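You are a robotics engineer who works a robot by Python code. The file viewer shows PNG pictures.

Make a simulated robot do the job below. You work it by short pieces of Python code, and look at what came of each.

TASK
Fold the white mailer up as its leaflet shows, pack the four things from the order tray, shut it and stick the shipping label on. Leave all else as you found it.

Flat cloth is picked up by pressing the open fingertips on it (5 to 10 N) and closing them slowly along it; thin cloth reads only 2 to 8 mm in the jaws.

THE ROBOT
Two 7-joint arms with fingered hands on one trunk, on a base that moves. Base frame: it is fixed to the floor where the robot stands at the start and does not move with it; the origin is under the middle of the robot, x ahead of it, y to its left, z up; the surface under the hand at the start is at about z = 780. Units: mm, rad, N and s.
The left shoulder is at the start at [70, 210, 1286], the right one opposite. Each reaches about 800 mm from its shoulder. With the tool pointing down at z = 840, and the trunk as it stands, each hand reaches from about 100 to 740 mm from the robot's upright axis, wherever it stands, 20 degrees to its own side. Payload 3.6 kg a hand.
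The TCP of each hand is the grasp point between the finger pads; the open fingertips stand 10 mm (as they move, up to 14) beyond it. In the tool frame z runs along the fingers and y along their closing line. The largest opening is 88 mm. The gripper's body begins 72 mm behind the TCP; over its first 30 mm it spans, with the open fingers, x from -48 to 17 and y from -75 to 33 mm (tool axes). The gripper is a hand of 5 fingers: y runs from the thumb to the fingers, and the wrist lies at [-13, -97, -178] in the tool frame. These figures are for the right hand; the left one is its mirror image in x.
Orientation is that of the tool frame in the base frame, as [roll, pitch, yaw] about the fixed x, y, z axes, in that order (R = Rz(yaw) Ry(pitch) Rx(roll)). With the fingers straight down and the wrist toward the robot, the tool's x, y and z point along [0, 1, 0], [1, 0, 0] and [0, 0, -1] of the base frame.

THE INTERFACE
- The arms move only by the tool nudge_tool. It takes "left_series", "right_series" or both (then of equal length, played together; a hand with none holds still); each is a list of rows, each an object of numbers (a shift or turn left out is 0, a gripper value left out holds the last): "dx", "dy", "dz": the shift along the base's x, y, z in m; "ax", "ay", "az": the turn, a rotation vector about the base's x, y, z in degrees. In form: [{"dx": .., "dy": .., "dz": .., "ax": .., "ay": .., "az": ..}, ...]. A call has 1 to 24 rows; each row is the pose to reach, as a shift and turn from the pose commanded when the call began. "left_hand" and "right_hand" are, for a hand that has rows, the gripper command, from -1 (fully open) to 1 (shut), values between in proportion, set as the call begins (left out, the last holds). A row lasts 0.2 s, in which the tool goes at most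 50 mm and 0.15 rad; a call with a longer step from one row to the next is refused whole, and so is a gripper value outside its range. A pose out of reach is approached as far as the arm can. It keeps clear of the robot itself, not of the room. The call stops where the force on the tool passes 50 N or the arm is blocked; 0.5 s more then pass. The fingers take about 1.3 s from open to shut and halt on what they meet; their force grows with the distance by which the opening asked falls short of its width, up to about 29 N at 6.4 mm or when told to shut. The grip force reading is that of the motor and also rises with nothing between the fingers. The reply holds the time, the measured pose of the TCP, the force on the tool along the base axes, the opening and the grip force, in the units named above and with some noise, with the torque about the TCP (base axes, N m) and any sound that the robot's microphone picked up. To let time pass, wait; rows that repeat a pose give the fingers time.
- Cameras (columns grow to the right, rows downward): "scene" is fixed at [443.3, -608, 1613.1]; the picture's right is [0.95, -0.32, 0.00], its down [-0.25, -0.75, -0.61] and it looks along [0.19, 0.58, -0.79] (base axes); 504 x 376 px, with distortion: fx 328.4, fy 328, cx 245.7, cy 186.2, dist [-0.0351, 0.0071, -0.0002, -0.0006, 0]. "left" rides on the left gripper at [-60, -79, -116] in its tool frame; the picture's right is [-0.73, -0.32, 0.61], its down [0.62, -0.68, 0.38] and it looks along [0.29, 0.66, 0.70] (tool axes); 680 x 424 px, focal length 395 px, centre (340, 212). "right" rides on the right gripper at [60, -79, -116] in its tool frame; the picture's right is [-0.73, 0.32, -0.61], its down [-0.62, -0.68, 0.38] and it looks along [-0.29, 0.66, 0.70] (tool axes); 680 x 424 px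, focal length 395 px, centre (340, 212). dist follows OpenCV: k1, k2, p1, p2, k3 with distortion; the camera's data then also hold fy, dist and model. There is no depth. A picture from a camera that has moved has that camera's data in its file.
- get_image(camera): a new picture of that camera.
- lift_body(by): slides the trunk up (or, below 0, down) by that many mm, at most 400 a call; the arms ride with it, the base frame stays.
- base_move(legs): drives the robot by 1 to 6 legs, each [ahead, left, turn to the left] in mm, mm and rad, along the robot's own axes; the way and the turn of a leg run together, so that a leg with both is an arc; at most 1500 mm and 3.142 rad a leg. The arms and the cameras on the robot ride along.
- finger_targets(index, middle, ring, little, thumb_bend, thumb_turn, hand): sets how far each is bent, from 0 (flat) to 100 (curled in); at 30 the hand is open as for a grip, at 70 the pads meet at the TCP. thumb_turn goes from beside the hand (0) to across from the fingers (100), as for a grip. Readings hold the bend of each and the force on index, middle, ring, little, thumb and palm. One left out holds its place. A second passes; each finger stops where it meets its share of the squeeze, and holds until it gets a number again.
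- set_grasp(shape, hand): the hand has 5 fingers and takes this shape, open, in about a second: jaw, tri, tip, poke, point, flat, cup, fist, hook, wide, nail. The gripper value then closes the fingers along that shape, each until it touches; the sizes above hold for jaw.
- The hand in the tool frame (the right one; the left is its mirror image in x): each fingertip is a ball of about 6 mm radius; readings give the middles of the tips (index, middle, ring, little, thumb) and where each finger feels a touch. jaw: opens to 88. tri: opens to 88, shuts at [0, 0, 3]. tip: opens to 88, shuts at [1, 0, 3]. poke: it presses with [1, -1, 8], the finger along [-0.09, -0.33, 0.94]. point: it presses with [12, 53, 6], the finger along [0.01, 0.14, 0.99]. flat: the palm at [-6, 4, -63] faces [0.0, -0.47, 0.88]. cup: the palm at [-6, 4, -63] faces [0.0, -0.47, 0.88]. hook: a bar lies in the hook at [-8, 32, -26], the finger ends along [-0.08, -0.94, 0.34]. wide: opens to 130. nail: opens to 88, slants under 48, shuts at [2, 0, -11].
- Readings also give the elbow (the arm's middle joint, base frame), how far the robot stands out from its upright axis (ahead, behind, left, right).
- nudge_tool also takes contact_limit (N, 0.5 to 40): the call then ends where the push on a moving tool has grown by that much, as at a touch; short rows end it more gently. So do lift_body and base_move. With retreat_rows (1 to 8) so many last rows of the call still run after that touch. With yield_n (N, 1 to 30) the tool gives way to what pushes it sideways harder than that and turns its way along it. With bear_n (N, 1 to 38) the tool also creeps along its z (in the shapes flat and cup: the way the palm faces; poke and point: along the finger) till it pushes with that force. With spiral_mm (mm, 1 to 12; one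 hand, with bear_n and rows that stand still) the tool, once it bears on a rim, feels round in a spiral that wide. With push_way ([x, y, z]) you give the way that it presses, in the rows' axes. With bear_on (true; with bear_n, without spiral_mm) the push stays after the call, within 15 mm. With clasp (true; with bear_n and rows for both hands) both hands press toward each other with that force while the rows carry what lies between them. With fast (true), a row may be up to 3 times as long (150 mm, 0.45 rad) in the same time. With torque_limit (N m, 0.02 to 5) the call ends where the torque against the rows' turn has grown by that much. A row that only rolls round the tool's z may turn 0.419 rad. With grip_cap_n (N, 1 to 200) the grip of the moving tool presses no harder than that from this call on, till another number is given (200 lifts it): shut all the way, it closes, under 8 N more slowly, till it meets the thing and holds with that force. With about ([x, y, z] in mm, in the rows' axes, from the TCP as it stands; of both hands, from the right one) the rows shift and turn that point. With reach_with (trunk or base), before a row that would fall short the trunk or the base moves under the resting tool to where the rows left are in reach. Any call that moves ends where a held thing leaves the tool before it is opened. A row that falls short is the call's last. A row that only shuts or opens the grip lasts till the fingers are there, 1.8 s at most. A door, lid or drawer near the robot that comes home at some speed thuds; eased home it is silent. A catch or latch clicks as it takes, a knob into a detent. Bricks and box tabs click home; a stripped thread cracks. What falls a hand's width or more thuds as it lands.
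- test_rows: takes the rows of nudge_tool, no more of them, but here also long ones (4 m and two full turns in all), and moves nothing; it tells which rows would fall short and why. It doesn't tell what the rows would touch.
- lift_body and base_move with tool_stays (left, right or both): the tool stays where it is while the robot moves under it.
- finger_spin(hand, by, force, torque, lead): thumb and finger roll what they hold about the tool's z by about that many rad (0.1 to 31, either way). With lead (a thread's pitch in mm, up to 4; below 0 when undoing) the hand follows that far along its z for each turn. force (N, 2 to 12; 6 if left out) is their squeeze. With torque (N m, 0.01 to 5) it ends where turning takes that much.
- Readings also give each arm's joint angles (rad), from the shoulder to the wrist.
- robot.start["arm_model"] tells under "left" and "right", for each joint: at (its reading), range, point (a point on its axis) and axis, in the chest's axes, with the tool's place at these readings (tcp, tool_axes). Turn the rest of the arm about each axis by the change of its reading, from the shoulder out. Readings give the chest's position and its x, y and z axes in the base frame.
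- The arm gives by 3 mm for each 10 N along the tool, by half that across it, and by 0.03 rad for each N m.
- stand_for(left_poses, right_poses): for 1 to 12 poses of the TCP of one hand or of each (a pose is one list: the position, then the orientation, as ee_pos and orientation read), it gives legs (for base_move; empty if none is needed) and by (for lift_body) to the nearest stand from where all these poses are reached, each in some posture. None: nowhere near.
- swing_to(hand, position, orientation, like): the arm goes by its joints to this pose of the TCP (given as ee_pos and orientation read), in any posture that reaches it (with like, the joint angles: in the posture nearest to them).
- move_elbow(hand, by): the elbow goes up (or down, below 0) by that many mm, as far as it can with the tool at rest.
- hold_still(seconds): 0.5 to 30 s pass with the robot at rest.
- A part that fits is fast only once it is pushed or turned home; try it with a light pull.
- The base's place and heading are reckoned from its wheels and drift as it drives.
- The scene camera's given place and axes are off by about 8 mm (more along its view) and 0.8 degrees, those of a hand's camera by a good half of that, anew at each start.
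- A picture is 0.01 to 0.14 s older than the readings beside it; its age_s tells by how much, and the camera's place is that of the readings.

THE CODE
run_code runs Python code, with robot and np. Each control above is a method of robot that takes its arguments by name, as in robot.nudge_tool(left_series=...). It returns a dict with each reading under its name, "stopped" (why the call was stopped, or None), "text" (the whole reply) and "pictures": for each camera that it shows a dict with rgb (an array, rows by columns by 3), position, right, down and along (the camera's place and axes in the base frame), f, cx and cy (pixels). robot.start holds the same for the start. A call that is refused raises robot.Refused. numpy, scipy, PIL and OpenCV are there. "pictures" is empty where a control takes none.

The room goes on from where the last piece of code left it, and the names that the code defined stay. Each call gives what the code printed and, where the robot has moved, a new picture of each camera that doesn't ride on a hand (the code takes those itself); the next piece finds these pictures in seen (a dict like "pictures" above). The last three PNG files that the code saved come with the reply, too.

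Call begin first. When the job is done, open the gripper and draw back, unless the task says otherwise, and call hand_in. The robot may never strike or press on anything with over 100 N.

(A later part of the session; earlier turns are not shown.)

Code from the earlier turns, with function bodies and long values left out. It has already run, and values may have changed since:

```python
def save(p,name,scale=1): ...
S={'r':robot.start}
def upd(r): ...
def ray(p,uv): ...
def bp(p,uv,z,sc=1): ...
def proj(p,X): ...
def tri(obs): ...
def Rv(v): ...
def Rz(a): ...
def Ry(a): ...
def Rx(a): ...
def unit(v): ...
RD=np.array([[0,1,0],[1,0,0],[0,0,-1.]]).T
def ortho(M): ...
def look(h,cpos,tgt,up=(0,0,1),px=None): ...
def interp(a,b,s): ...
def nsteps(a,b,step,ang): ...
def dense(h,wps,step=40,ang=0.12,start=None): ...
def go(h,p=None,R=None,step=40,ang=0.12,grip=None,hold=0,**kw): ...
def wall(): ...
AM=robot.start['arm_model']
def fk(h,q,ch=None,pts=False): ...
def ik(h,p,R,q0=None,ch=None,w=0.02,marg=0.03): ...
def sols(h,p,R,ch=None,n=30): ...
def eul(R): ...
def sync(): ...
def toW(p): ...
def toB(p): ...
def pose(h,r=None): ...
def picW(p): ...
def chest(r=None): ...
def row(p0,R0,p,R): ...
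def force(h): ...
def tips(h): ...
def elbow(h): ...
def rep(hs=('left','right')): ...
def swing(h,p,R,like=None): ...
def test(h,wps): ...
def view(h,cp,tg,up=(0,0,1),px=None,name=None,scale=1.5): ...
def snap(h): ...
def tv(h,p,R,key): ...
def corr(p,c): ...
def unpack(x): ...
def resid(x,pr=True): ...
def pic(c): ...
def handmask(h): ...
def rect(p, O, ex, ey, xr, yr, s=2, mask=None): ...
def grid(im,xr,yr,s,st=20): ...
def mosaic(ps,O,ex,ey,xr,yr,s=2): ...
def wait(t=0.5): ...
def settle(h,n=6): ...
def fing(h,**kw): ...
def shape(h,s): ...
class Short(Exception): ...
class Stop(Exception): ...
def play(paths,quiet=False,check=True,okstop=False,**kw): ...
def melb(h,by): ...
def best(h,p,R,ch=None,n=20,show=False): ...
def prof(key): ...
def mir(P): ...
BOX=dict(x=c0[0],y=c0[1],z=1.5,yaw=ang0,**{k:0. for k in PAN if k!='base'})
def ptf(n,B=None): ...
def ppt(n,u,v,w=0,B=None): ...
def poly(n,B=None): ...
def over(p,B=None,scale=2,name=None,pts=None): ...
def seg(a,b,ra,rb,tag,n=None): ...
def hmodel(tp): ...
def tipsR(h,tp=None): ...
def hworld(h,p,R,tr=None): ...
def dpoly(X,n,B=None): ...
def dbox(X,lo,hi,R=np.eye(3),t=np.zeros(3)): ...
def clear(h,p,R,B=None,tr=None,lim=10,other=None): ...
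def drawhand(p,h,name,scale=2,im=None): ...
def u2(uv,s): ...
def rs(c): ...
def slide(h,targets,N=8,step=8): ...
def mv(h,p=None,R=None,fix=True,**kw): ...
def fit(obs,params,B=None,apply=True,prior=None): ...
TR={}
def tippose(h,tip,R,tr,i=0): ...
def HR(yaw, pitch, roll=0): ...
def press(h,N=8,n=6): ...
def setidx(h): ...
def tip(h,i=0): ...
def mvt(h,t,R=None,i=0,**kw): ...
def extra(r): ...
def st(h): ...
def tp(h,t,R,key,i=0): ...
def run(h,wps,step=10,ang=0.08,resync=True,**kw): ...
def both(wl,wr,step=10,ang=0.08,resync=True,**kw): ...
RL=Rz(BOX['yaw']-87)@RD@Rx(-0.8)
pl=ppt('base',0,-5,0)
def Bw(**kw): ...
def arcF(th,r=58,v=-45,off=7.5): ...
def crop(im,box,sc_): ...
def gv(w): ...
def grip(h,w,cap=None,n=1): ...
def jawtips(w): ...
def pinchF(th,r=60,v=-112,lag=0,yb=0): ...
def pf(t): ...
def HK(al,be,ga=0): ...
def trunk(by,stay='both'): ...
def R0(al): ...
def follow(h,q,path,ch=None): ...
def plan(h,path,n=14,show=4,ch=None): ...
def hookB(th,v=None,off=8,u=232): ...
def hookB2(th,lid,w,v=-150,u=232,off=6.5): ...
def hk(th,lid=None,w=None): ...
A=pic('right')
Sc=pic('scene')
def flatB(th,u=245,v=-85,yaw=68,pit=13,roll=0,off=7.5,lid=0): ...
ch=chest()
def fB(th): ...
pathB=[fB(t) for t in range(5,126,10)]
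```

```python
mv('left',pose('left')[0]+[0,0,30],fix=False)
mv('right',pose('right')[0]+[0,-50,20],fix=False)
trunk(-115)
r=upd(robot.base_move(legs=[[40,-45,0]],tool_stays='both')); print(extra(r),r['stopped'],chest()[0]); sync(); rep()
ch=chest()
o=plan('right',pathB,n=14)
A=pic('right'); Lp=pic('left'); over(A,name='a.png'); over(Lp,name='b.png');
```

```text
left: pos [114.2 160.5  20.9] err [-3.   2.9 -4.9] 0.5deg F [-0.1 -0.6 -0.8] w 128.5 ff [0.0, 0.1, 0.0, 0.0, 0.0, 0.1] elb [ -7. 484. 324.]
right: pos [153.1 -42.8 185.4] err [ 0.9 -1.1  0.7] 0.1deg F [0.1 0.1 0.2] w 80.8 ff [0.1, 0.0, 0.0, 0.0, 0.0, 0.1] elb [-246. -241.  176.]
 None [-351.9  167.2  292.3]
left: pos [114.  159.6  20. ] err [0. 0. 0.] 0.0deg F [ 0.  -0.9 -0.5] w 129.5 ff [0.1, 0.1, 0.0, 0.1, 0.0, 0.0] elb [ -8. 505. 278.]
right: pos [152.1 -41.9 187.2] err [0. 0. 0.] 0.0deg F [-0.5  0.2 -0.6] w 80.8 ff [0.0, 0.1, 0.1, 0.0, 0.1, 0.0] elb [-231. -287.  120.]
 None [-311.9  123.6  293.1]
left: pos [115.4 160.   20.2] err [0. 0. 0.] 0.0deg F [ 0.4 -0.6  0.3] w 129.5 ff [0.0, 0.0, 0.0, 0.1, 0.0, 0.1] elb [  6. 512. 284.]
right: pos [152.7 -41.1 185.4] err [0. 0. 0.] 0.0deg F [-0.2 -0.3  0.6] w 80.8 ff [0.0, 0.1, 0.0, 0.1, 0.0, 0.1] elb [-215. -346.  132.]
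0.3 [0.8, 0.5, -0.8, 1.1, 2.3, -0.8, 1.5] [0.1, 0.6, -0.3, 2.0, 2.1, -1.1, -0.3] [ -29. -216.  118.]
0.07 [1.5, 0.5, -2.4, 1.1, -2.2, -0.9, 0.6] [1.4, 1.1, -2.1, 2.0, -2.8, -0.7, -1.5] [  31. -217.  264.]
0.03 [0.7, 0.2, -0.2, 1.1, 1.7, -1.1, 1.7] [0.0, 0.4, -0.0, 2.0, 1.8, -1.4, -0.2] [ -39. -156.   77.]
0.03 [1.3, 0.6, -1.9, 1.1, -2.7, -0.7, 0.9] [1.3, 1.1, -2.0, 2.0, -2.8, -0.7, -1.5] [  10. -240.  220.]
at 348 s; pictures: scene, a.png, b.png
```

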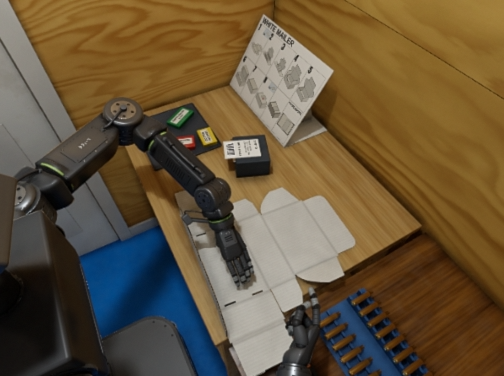

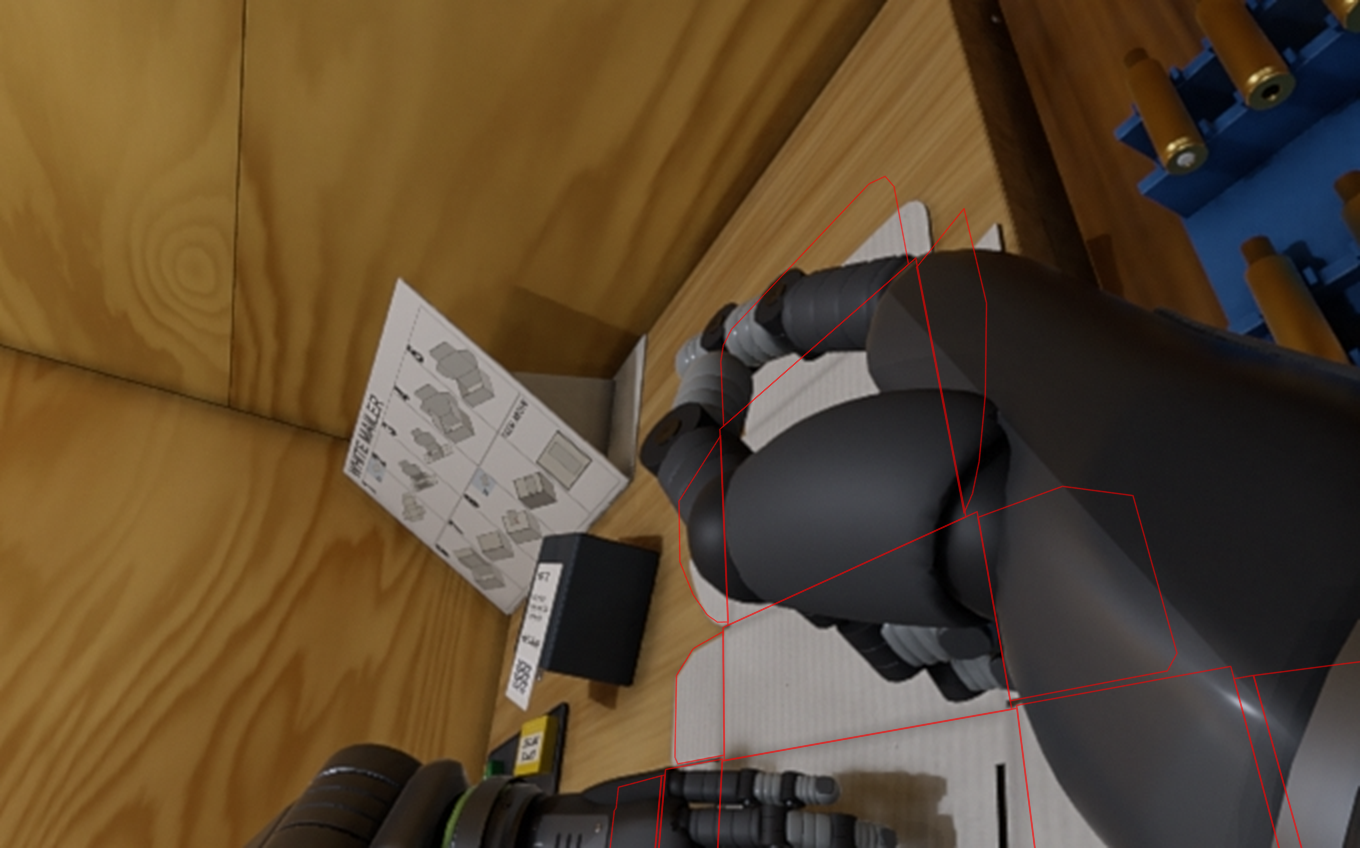

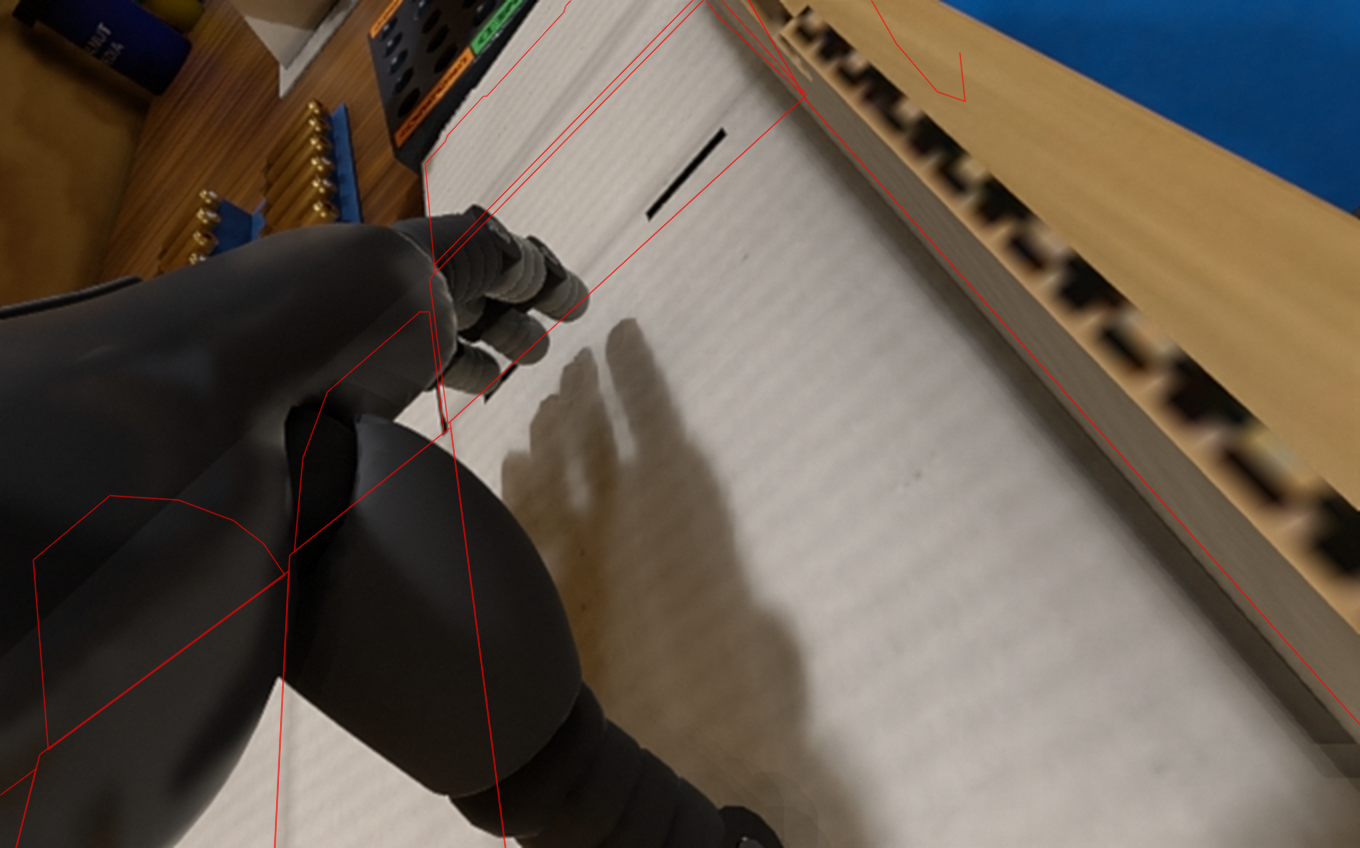

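```python
pl=ppt('base',-8,-5,0); pl[2]=5
mv('left',pl+[0,0,8],RL); press('left',14,n=8)
shape('right','flat')
p,R=fB(5); d=unit(R@[0,0.787,0.617]); dh=unit([d[0],d[1],0])
pre=(p-dh*95+[0,0,110],R)
m,Q=follow('right',np.array(S['r']['right_joint angles']),dense('right',[pre],60,0.25)); print(m,np.round(Q[-1],2))
test('right',[pre,(p-dh*95+[0,0,15],R)]+pathB)
A=pic('right'); Lp=pic('left'); over(pic('scene'),name='a.png',scale=3); over(Lp,name='b.png');
```

```text
left: pos [106.  159.1  13. ] err [0. 0. 0.] 0.0deg F [ 0.   1.2 -0.4] w 129.5 ff [0.0, 0.1, 0.0, 0.0, 0.0, 0.0] elb [  7. 510. 282.]
left: pos [106.2 158.2  -4.7] err [0. 0. 0.] 0.0deg F [-0.4  2.7 16.1] w 130.1 ff [0.0, 8.1, 0.0, 0.0, 7.5, 0.0] elb [  8. 514. 270.]
0.5111615702216055 [ 0.8  0.8 -0.6  1.4  2.2 -0.9  1.9]
every row is in reach
at 353 s; pictures: scene, a.png, b.png
```

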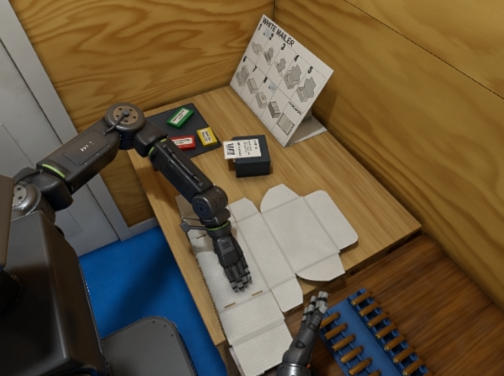

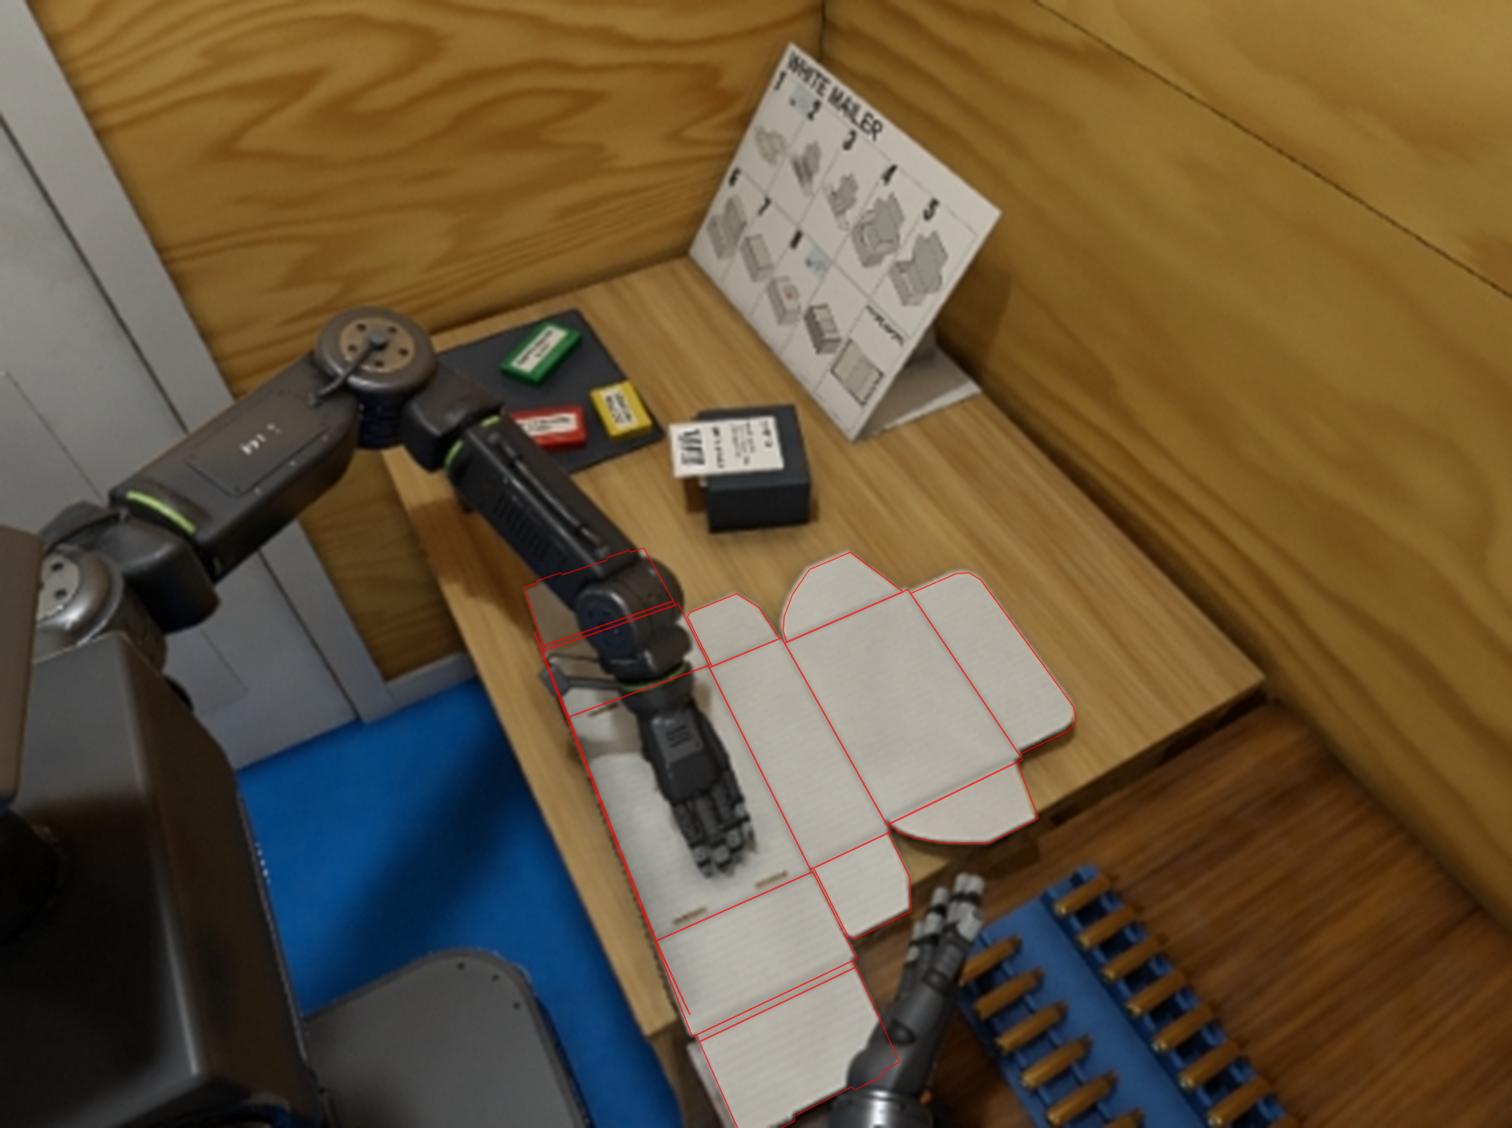

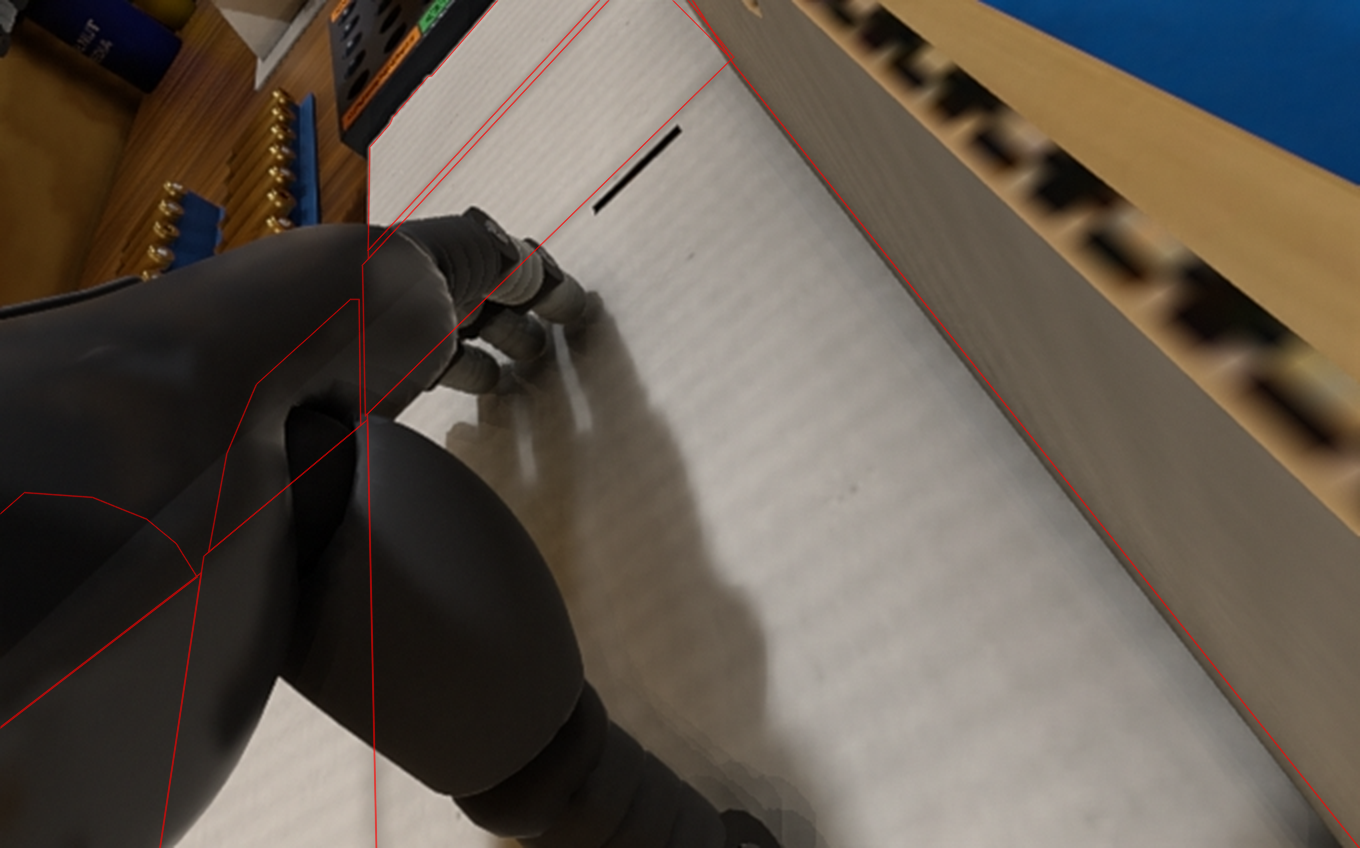

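```python
ent=(p-dh*95+[0,0,17],R)
for s_ in (0,0.3,0.6,0.8,1):
    w=interp(ent,(p,R),s_); print(s_,clear('right',*w,lim=12))
mv('right',*pre,fix=False); mv('right',*ent,step=20); print(tips('right'))
over(pic('right'),name='a.png');
```

```text
0 {'wR': ('ringT', 5.6)}
0.3 {'wR': ('littleT', -1.9)}
0.6 {'lid': ('middleT', 5.2), 'wR': ('little2', -7.1), 'table': ('middleT', 10.0)}
0.8 {'lid': ('ringT', -3.1), 'wR': ('little1', -7.9), 'table': ('middleT', 6.6)}
1 {'lid': ('ringT', -6.8), 'wR': ('palm', -11.8), 'table': ('middleT', 3.2)}
right: pos [308.2 -51.5 208.2] err [0.8 2.7 2.1] 0.3deg F [-0.2 -0.8 -0.3] w 0.0 ff [0.0, 0.0, 0.0, 0.0, 0.0, 0.1] elb [ -70. -298.  154.]
right: pos [307.3 -54.4 113.2] err [-0.1 -0.2  0.1] 0.2deg F [-0.5  0.2 -0.4] w 0.0 ff [0.0, 0.0, 0.0, 0.0, 0.1, 0.0] elb [ -81. -274.  118.]
[[332.8 -39.3  33.6]
 [318.9 -25.1  27.7]
 [299.3 -22.7  33.2]
 [273.7 -32.9  38.6]
 [338.3 -80.6  56.2]]
at 359 s; pictures: scene, a.png
```

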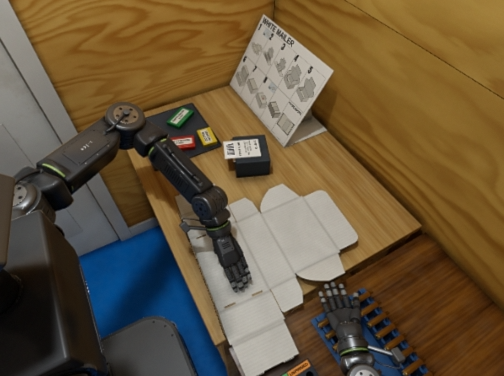

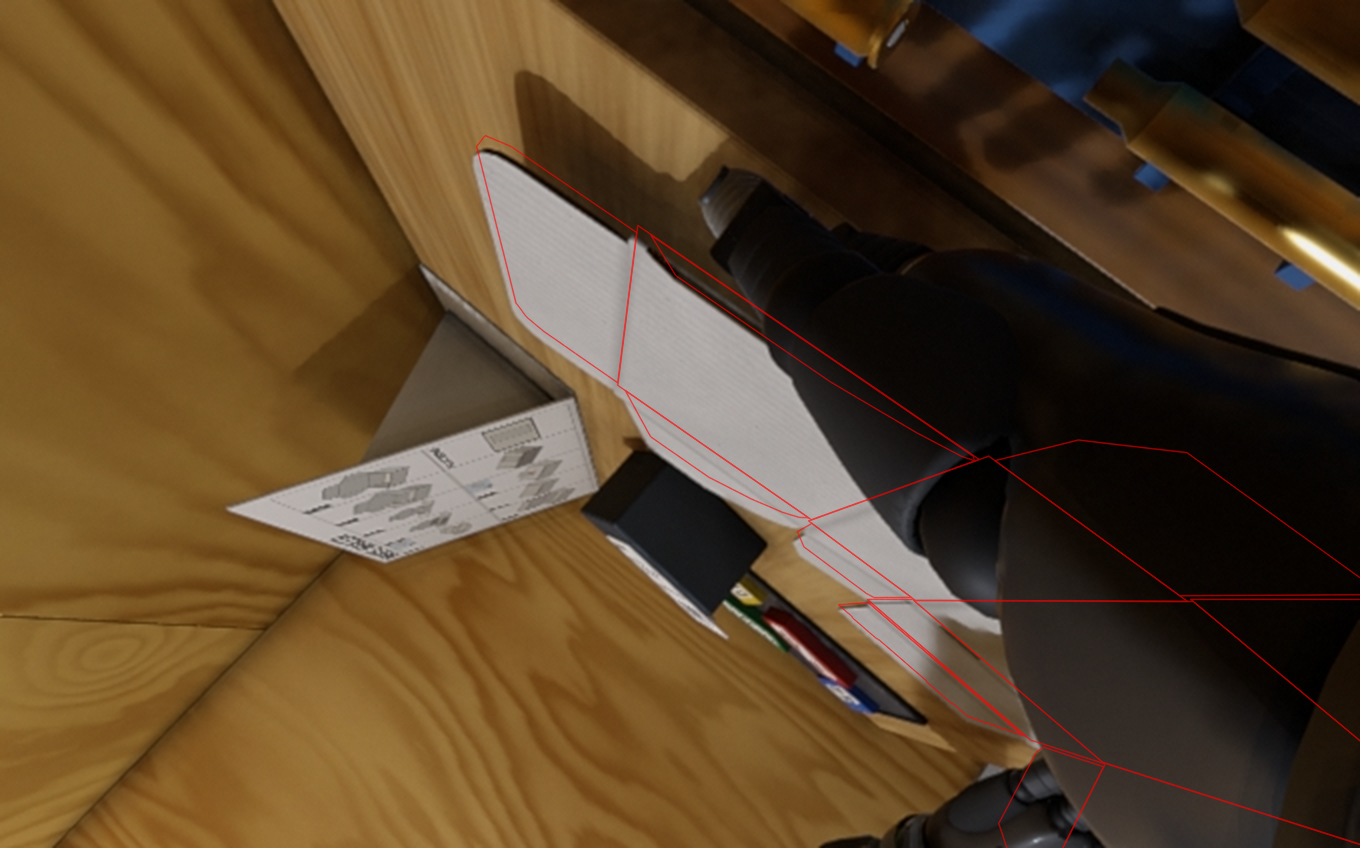

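```python
Re=Rz(BOX['yaw'])@HR(72,19,186)
w0=tp('right',[336,-26,15],Re,'flat',1); w1=tp('right',[366,52,13],Re,'flat',1)
print((TR['flat']@Re.T+w0[0]).round(1))
for s_ in (0,0.2,0.4,0.6,0.8,1): print(s_,clear('right',*interp(w0,w1,s_),lim=9))
Re=Rz(BOX['yaw'])@HR(72,19,174)
w0=tp('right',[336,-26,15],Re,'flat',1); w1=tp('right',[366,52,13],Re,'flat',1)
print((TR['flat']@Re.T+w0[0]).round(1))
for s_ in (0,0.2,0.4,0.6,0.8,1): print(s_,clear('right',*interp(w0,w1,s_),lim=9))
```

```text
[[349.2 -42.   14.9]
 [336.  -26.   15. ]
 [315.3 -25.8  17. ]
 [292.1 -34.4  28.6]
 [358.6 -82.9  30.6]]
0 {'rack': ('index1', -0.7)}
0.2 {'table': ('middleT', 5.5), 'rack': ('index1', 5.9)}
0.4 {'wR': ('littleT', 2.3), 'table': ('middleT', 3.7)}
0.6 {'wR': ('littleT', -4.4), 'table': ('middleT', 3.3)}
0.8 {'lid': ('ringT', -4.9), 'wR': ('little2', -6.7), 'table': ('middleT', 2.9), 'rack': ('wrist', 8.8)}
1 {'lid': ('ringT', -5.9), 'wR': ('palm', -9.9), 'table': ('middleT', 2.5), 'rack': ('wrist', 8.4)}
[[350.  -40.9  18.6]
 [336.  -26.   15. ]
 [315.4 -27.2  13.3]
 [290.9 -36.7  21.2]
 [358.7 -79.8  39. ]]
0 {'rack': ('middle1', 0.1)}
0.2 {'table': ('middleT', 5.6), 'rack': ('middle1', 7.5)}
0.4 {'wR': ('ringT', 9.0), 'table': ('middleT', 3.7), 'rack': ('wrist', 8.9)}
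0.6 {'wR': ('ringT', 2.2), 'table': ('middleT', 3.3), 'rack': ('wrist', 8.5)}
0.8 {'lid': ('ringT', -4.6), 'wR': ('ringT', -4.5), 'table': ('middleT', 2.9), 'rack': ('wrist', 8.1)}
1 {'lid': ('ring2', -5.6), 'tuck': ('indexT', 7.5), 'wR': ('little2', -6.6), 'table': ('middleT', 2.5), 'rack': ('wrist', 7.7)}
at 359 s; pictures: none, as the robot has not moved
```

```python
Re=Rz(BOX['yaw'])@HR(72,20,176)
run('right',[tp('right',[335,-28,23],Re,'flat',1),tp('right',[345,0,15],Re,'flat',1),tp('right',[366,55,14],Re,'flat',1)],step=6,contact_limit=5); wait(); st('right'); print(tips('right'))
def fB(th):
    return flatB(th,u=np.interp(th,[15,70],[258,195]),v=-78,yaw=np.interp(th,[20,90],[72,90]),pit=np.interp(th,[5,25,90],[20,10,10]),roll=178,lid=np.interp(th,[5,15,70],[2,10,5]),off=8)
run('right',[fB(t) for t in (8,12,16,20,25,30,35,40,45)],step=10); wait(); st('right')
b=Bw(B=45,lid=8); over(pic('scene'),b,name='a.png',scale=3); over(pic('right'),b,name='b.png');
```

```text
right: pos [353.8  22.2  94.5] err [-3.3 -0.1 -1.1] 0.2deg F [ 0.5  0.2 -0.4] w 0.0 ff [0.0, 0.0, 0.1, 0.3, 0.1, 0.3] elb [ -19. -198.  114.]
   tips [377.8  40.7  15.1] ff [0.1, 0.0, 0.1, 0.2, 0.0, 0.2] touch None mean [ 0.2 -0.3 -0.9]
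[[377.8  40.7  15.1]
 [363.   54.3   9.6]
 [344.4  55.9  14.3]
 [317.7  44.9  22.1]
 [385.9  -0.7  36.6]]
right: pos [230.5  25.  163.6] err [ 3.1 -1.5  2.1] 0.4deg F [ 3.6 -0.2  0.3] w 0.0 ff [0.1, 0.0, 0.0, 2.8, 0.1, 0.0] elb [ -77. -216.   72.]
   tips [300.   55.4 125.7] ff [0.0, 0.0, 0.0, 2.5, 0.0, 0.0] touch [None, None, None, [-47.2, 59.4, -29.5], None] mean [ 3.6 -0.   0.1]
at 369 s; pictures: scene, a.png, b.png
```

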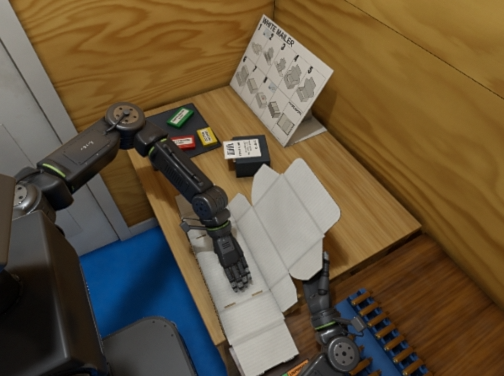

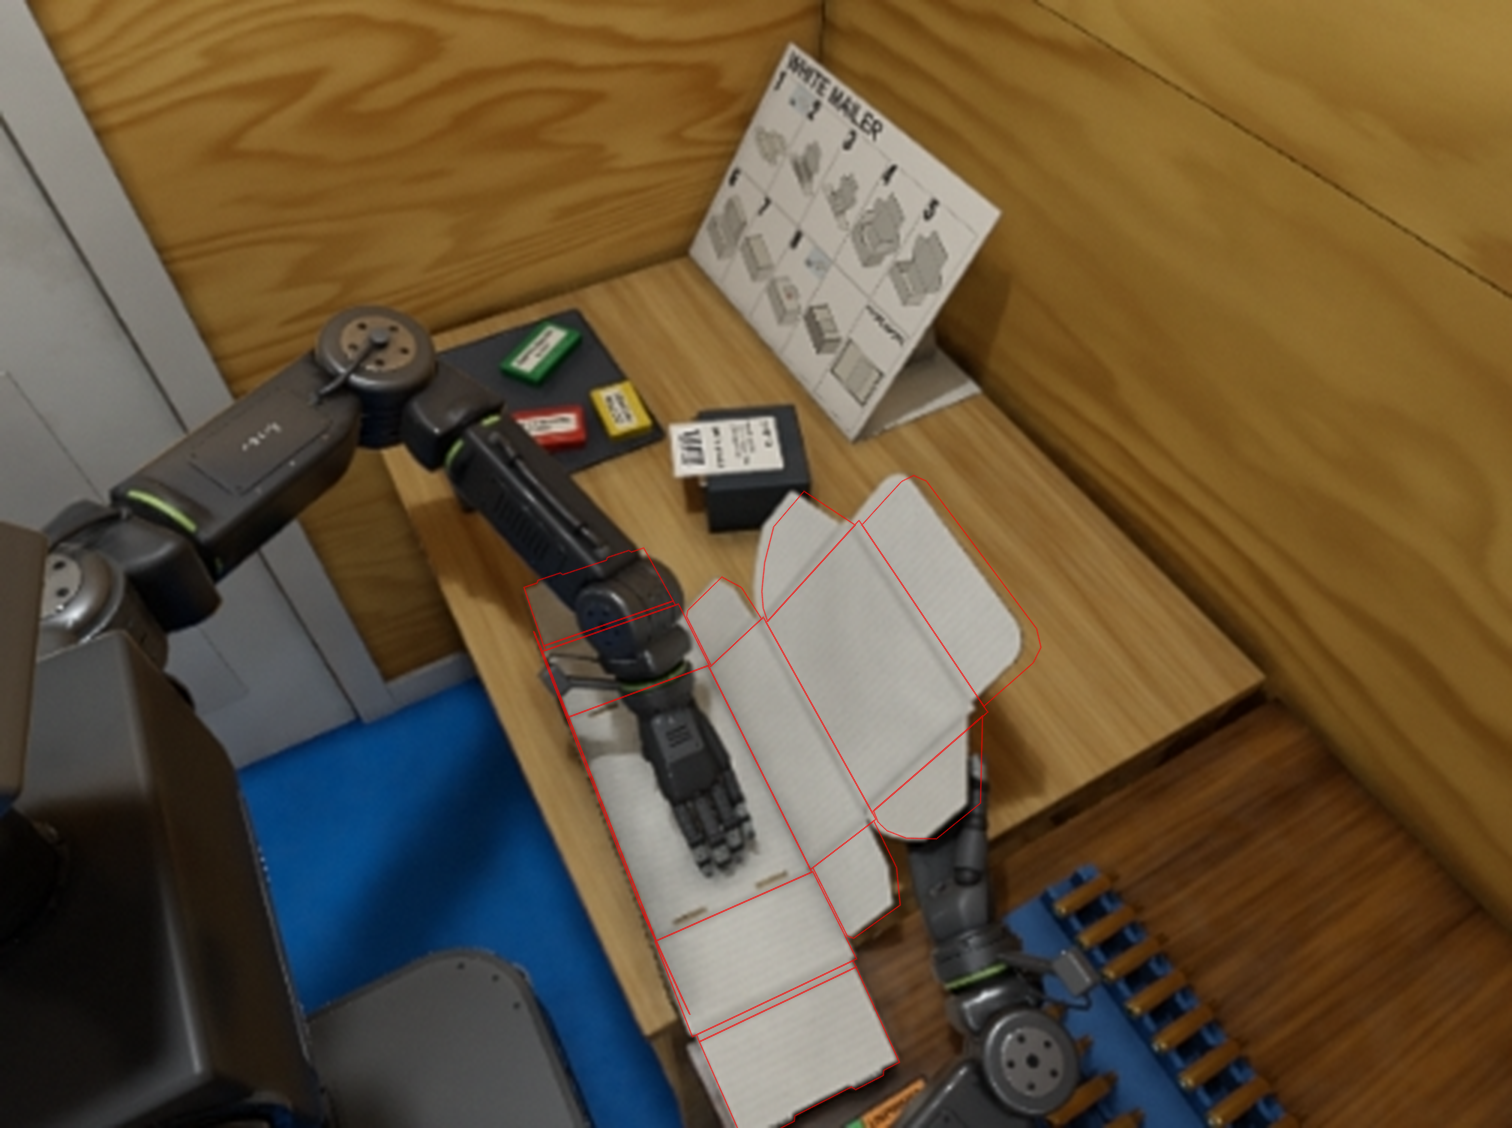

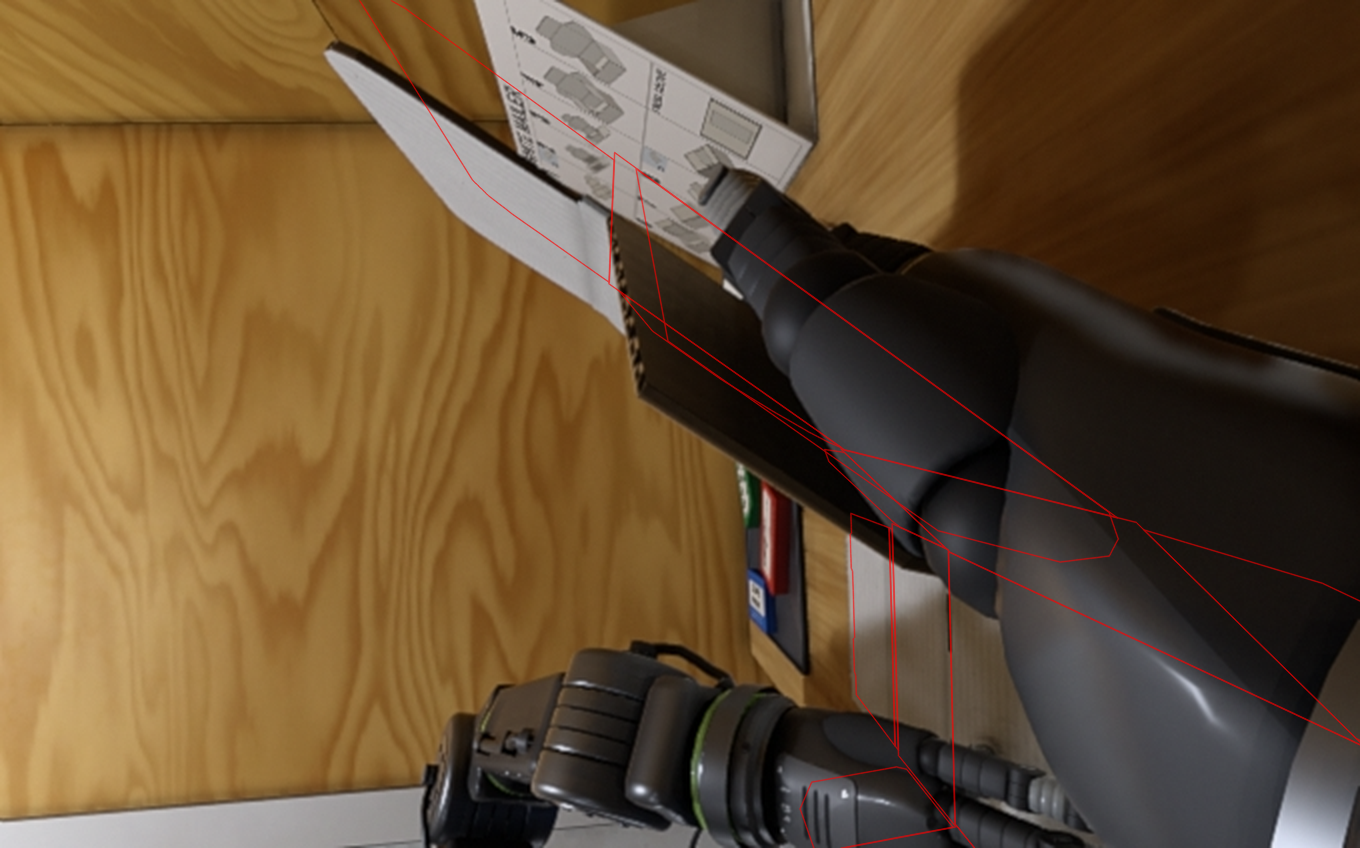

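```python
for th in (85,90,95,100): print(th,clear('left',*pose('left'),B=Bw(B=th,lid=5),lim=25))
def fB(th,u=190):
    return flatB(th,u=np.interp(th,[15,70],[258,u]),v=-72,yaw=np.interp(th,[20,90],[72,88]),pit=np.interp(th,[5,25,90],[20,10,8]),roll=178,lid=np.interp(th,[5,15,70],[2,10,4]),off=np.interp(th,[45,60],[8,12]))
for th in (50,70,90,120): print(th,clear('right',*fB(th),B=Bw(B=th,lid=4),lim=5))
run('right',[fB(t) for t in (50,55,60,65,70,75,80,85,90)],step=10); wait(); st('right'); rep(['left'])
b=Bw(B=90,lid=4); Sc=pic('scene'); A=pic('right'); over(Sc,b,name='a.png',scale=3); over(A,b,name='b.png');
```

```text
85 {'base': ('thumbT', -1.8), 'F': ('cam', 13.8), 'table': ('thumbT', -0.2)}
90 {'base': ('thumbT', -1.8), 'F': ('cam', 13.8), 'lid': ('wrist', 11.0), 'tuck': ('wrist', 23.6), 'wL': ('wrist', 11.4), 'table': ('thumbT', -0.2)}
95 {'base': ('thumbT', -1.8), 'F': ('cam', 13.8), 'lid': ('wrist', -4.6), 'tuck': ('wrist', 8.5), 'wL': ('wrist', -4.0), 'table': ('thumbT', -0.2)}
100 {'base': ('thumbT', -1.8), 'F': ('cam', 13.8), 'B': ('palm', 21.1), 'lid': ('wrist', -20.4), 'tuck': ('wrist', -5.2), 'wL': ('wrist', -19.6), 'table': ('thumbT', -0.2)}
50 {'lid': ('little2', -5.4), 'wR': ('little2', -7.0)}
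70 {'B': ('little2', -3.4), 'lid': ('littleT', -3.1), 'eBR': ('little2', -2.1), 'wR': ('little2', -2.4)}
90 {'B': ('littleT', -2.3), 'lid': ('littleT', -2.7), 'eBR': ('little2', 0.3), 'wR': ('littleT', -0.8)}
120 {'B': ('littleT', -2.3), 'lid': ('littleT', -2.7), 'eBR': ('little2', 0.3), 'wR': ('littleT', -0.8)}
right: pos [112.3  41.5 124.8] err [ 0.1  1.  -1.6] 0.3deg F [2.3 1.  0.5] w 80.5 ff [0.1, 0.1, 0.1, 2.3, 0.0, 0.1] elb [-124. -251.   64.]
   tips [186.2  74.9 138. ] ff [0.1, 0.0, 0.0, 1.9, 0.1, 0.0] touch [None, None, None, [-45.7, 59.9, -28.7], None] mean [ 2.1  0.8 -0.4]
left: pos [107.2 158.1  -4.1] err [ 1.  -0.1  0.6] 0.3deg F [-2.  -0.3 14.1] w 129.7 ff [0.1, 7.2, 0.0, 0.1, 6.6, 0.0] elb [ 11. 511. 270.]
at 374 s; pictures: scene, a.png, b.png
```

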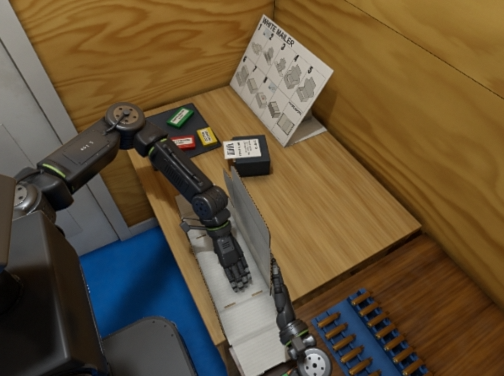

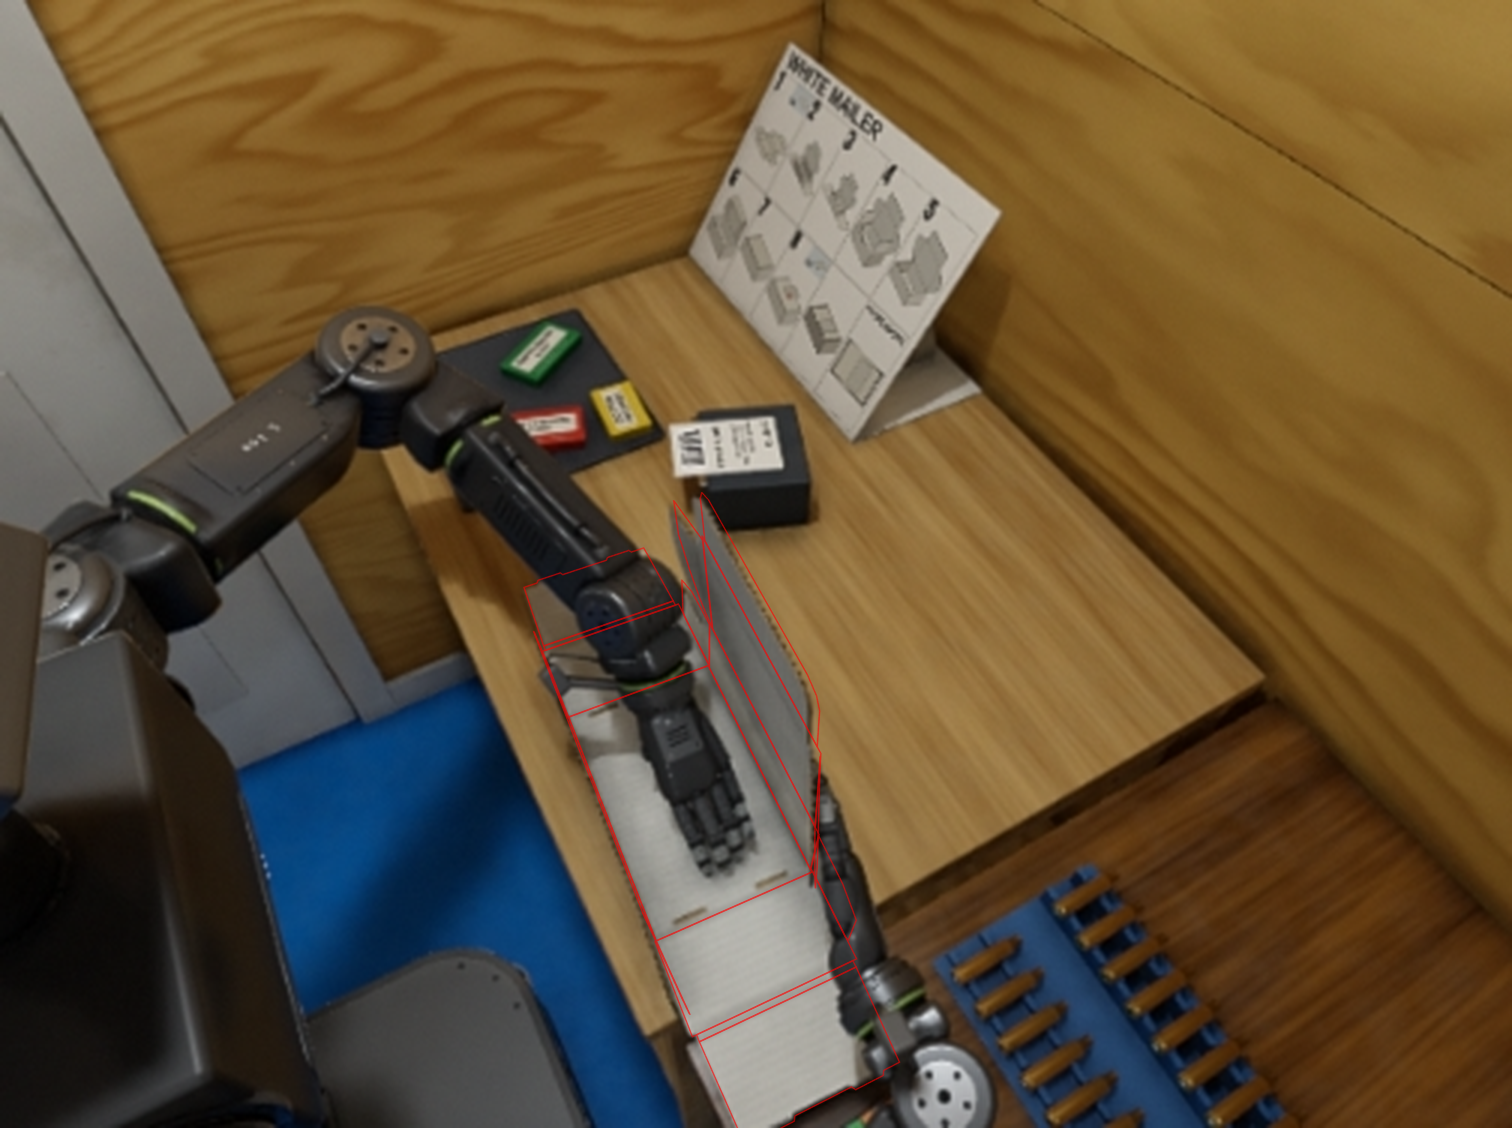

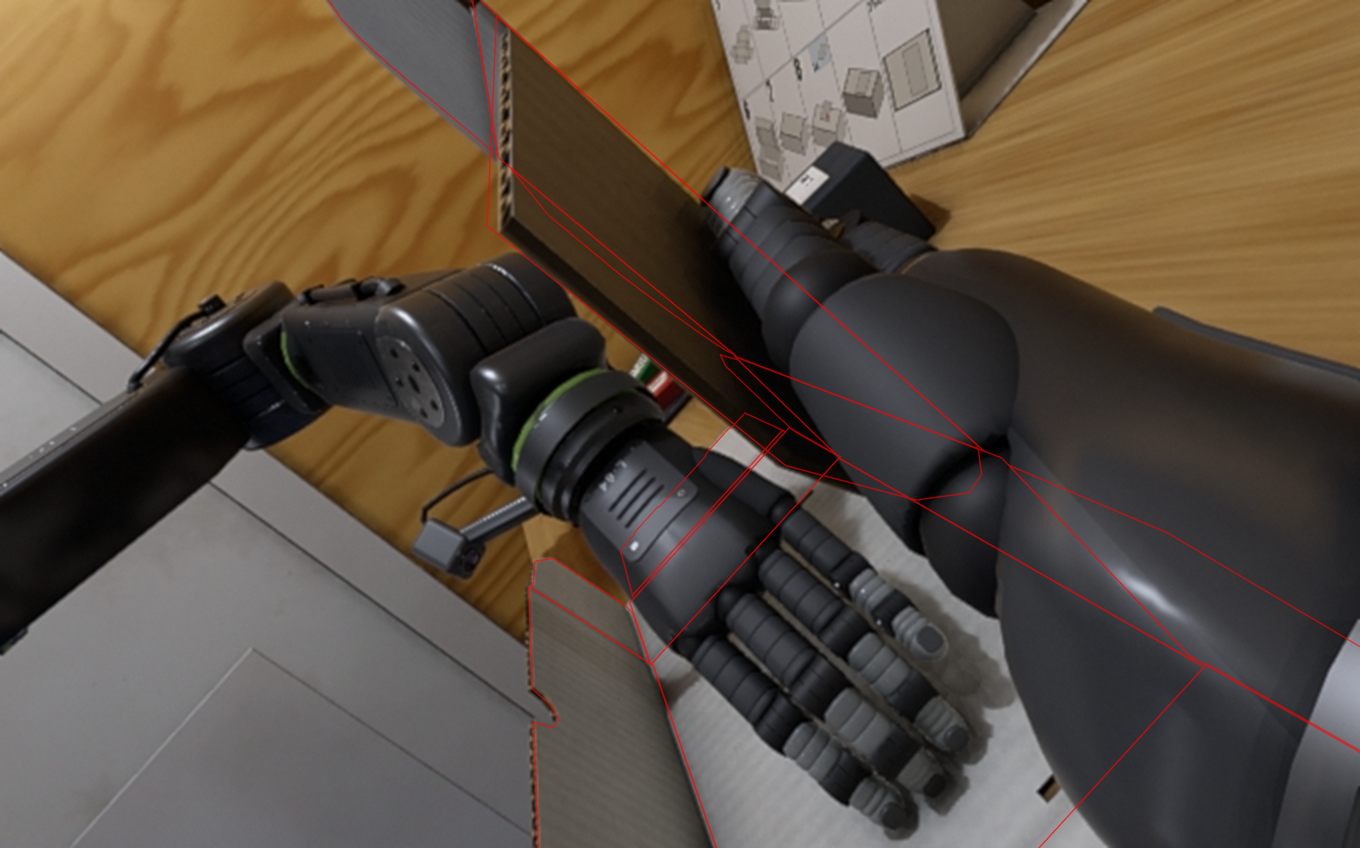

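```python
for u,v,yw in [(-25,190,-88),(-30,170,-88),(-30,150,-88),(-25,190,-70),(-20,175,-70),(-15,160,-65)]:
    R=Rz(BOX['yaw']+yw)@RD@Rx(-0.8); p=ppt('base',u,v); p[2]=-4.5
    print(u,v,yw,{k:x for k,x in clear('left',p,R,B=Bw(B=126,lid=5),lim=20).items() if not x[0].endswith('T') or k in('F','eFL')},best('left',p,R,n=4) is not None)
run('right',[fB(t) for t in (85,80,75,70,65,60,56)],step=10); wait(); st('right')
```

```text
-25 190 -88 {'eBL': ('little1', 10.3)} True
-30 170 -88 {'eBL': ('palm', 13.3), 'wL': ('palm', 13.0)} True
-30 150 -88 {'B': ('little1', 14.9), 'lid': ('little1', 16.8), 'eBL': ('palm', 11.8), 'wL': ('flange', 2.4)} True
-25 190 -70 {'eBL': ('little1', 3.2)} True
-20 175 -70 {'eBL': ('little1', -1.4), 'wL': ('palm', 16.2)} True
-15 160 -65 {'lid': ('middle1', 14.6), 'eBL': ('little1', -6.7), 'wL': ('palm', 8.9), 'PL': ('thumb2', 19.9)} True
right: pos [192.7  35.6 152.6] err [-1.9  1.4  0.4] 0.3deg F [ 0.6 -0.4 -0.6] w 80.5 ff [0.1, 0.0, 0.0, 0.6, 0.0, 0.0] elb [ -92. -227.   70.]
   tips [265.1  65.9 128.5] ff [0.0, 0.1, 0.1, 0.7, 0.0, 0.0] touch [None, None, None, [-45.5, 58.2, -30.3], None] mean [ 0.3  0.  -0.8]
at 377 s; pictures: scene
```

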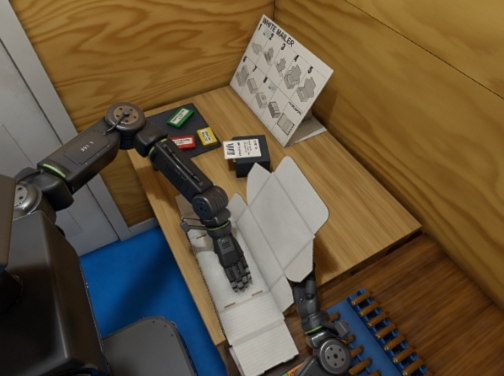

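```python
run('right',[fB(53)],step=10); BOX.update(B=54,lid=3)
R=Rz(BOX['yaw']-88)@RD@Rx(-0.8); pl2=ppt('base',-30,175); pl2[2]=6
p0=pose('left')[0]
mv('left',p0+[0,0,28],fix=False)
way=dense('left',[(pl2+[0,0,16],R)],30); print([clear('left',*w,lim=8) for w in way])
mv('left',pl2+[0,0,16],R,step=30,fix=False); mv('left',pl2,R); press('left',18,n=8); print(tips('left')); st('right')
b=Bw(); over(pic('scene'),b,name='a.png',scale=3); over(pic('left'),b,name='b.png');
```

```text
right: pos [204.6  33.3 155.2] err [ 1.6 -0.3  0.8] 0.1deg F [ 0.5  0.8 -0.6] w 80.5 ff [0.1, 0.0, 0.1, 0.1, 0.0, 0.0] elb [ -84. -228.   70.]
left: pos [105.8 160.1  18.6] err [-1.6  2.1 -5.3] 0.6deg F [-0.1 -0.3 -0.2] w 128.8 ff [0.0, 0.0, 0.1, 0.0, 0.0, 0.1] elb [  7. 513. 279.]
[{}, {}, {}, {}, {}, {}, {}]
left: pos [101.8 339.6  22.7] err [ 0.9 -0.1  0.7] 0.2deg F [0.9 0.6 0.2] w 129.3 ff [0.0, 0.1, 0.1, 0.0, 0.0, 0.0] elb [-109.  610.  274.]
left: pos [103.  341.8   5.3] err [ 2.1  2.1 -0.7] 0.1deg F [-0.6 -0.3 -0.3] w 129.3 ff [0.0, 0.0, 0.0, 0.0, 0.1, 0.1] elb [-104.  606.  277.]
left: pos [102.6 341.3  -5.8] err [0. 0. 0.] 0.0deg F [-1.2  0.9 17.8] w 129.6 ff [0.6, 8.2, 0.0, 0.1, 9.5, 0.1] elb [-97. 605. 270.]
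[[ 92.4 271.8   7.8]
 [106.9 269.8   6.9]
 [121.8 268.7   9.5]
 [136.4 274.5  27. ]
 [106.2 413.    5.6]]
   tips [274.9  60.5 127.8] ff [0.0, 0.0, 0.1, 0.5, 0.0, 0.1] touch [None, None, None, [-47.6, 58.5, -29.0], None] mean [ 0.4  0.4 -0.1]
at 385 s; pictures: scene, a.png, b.png
```

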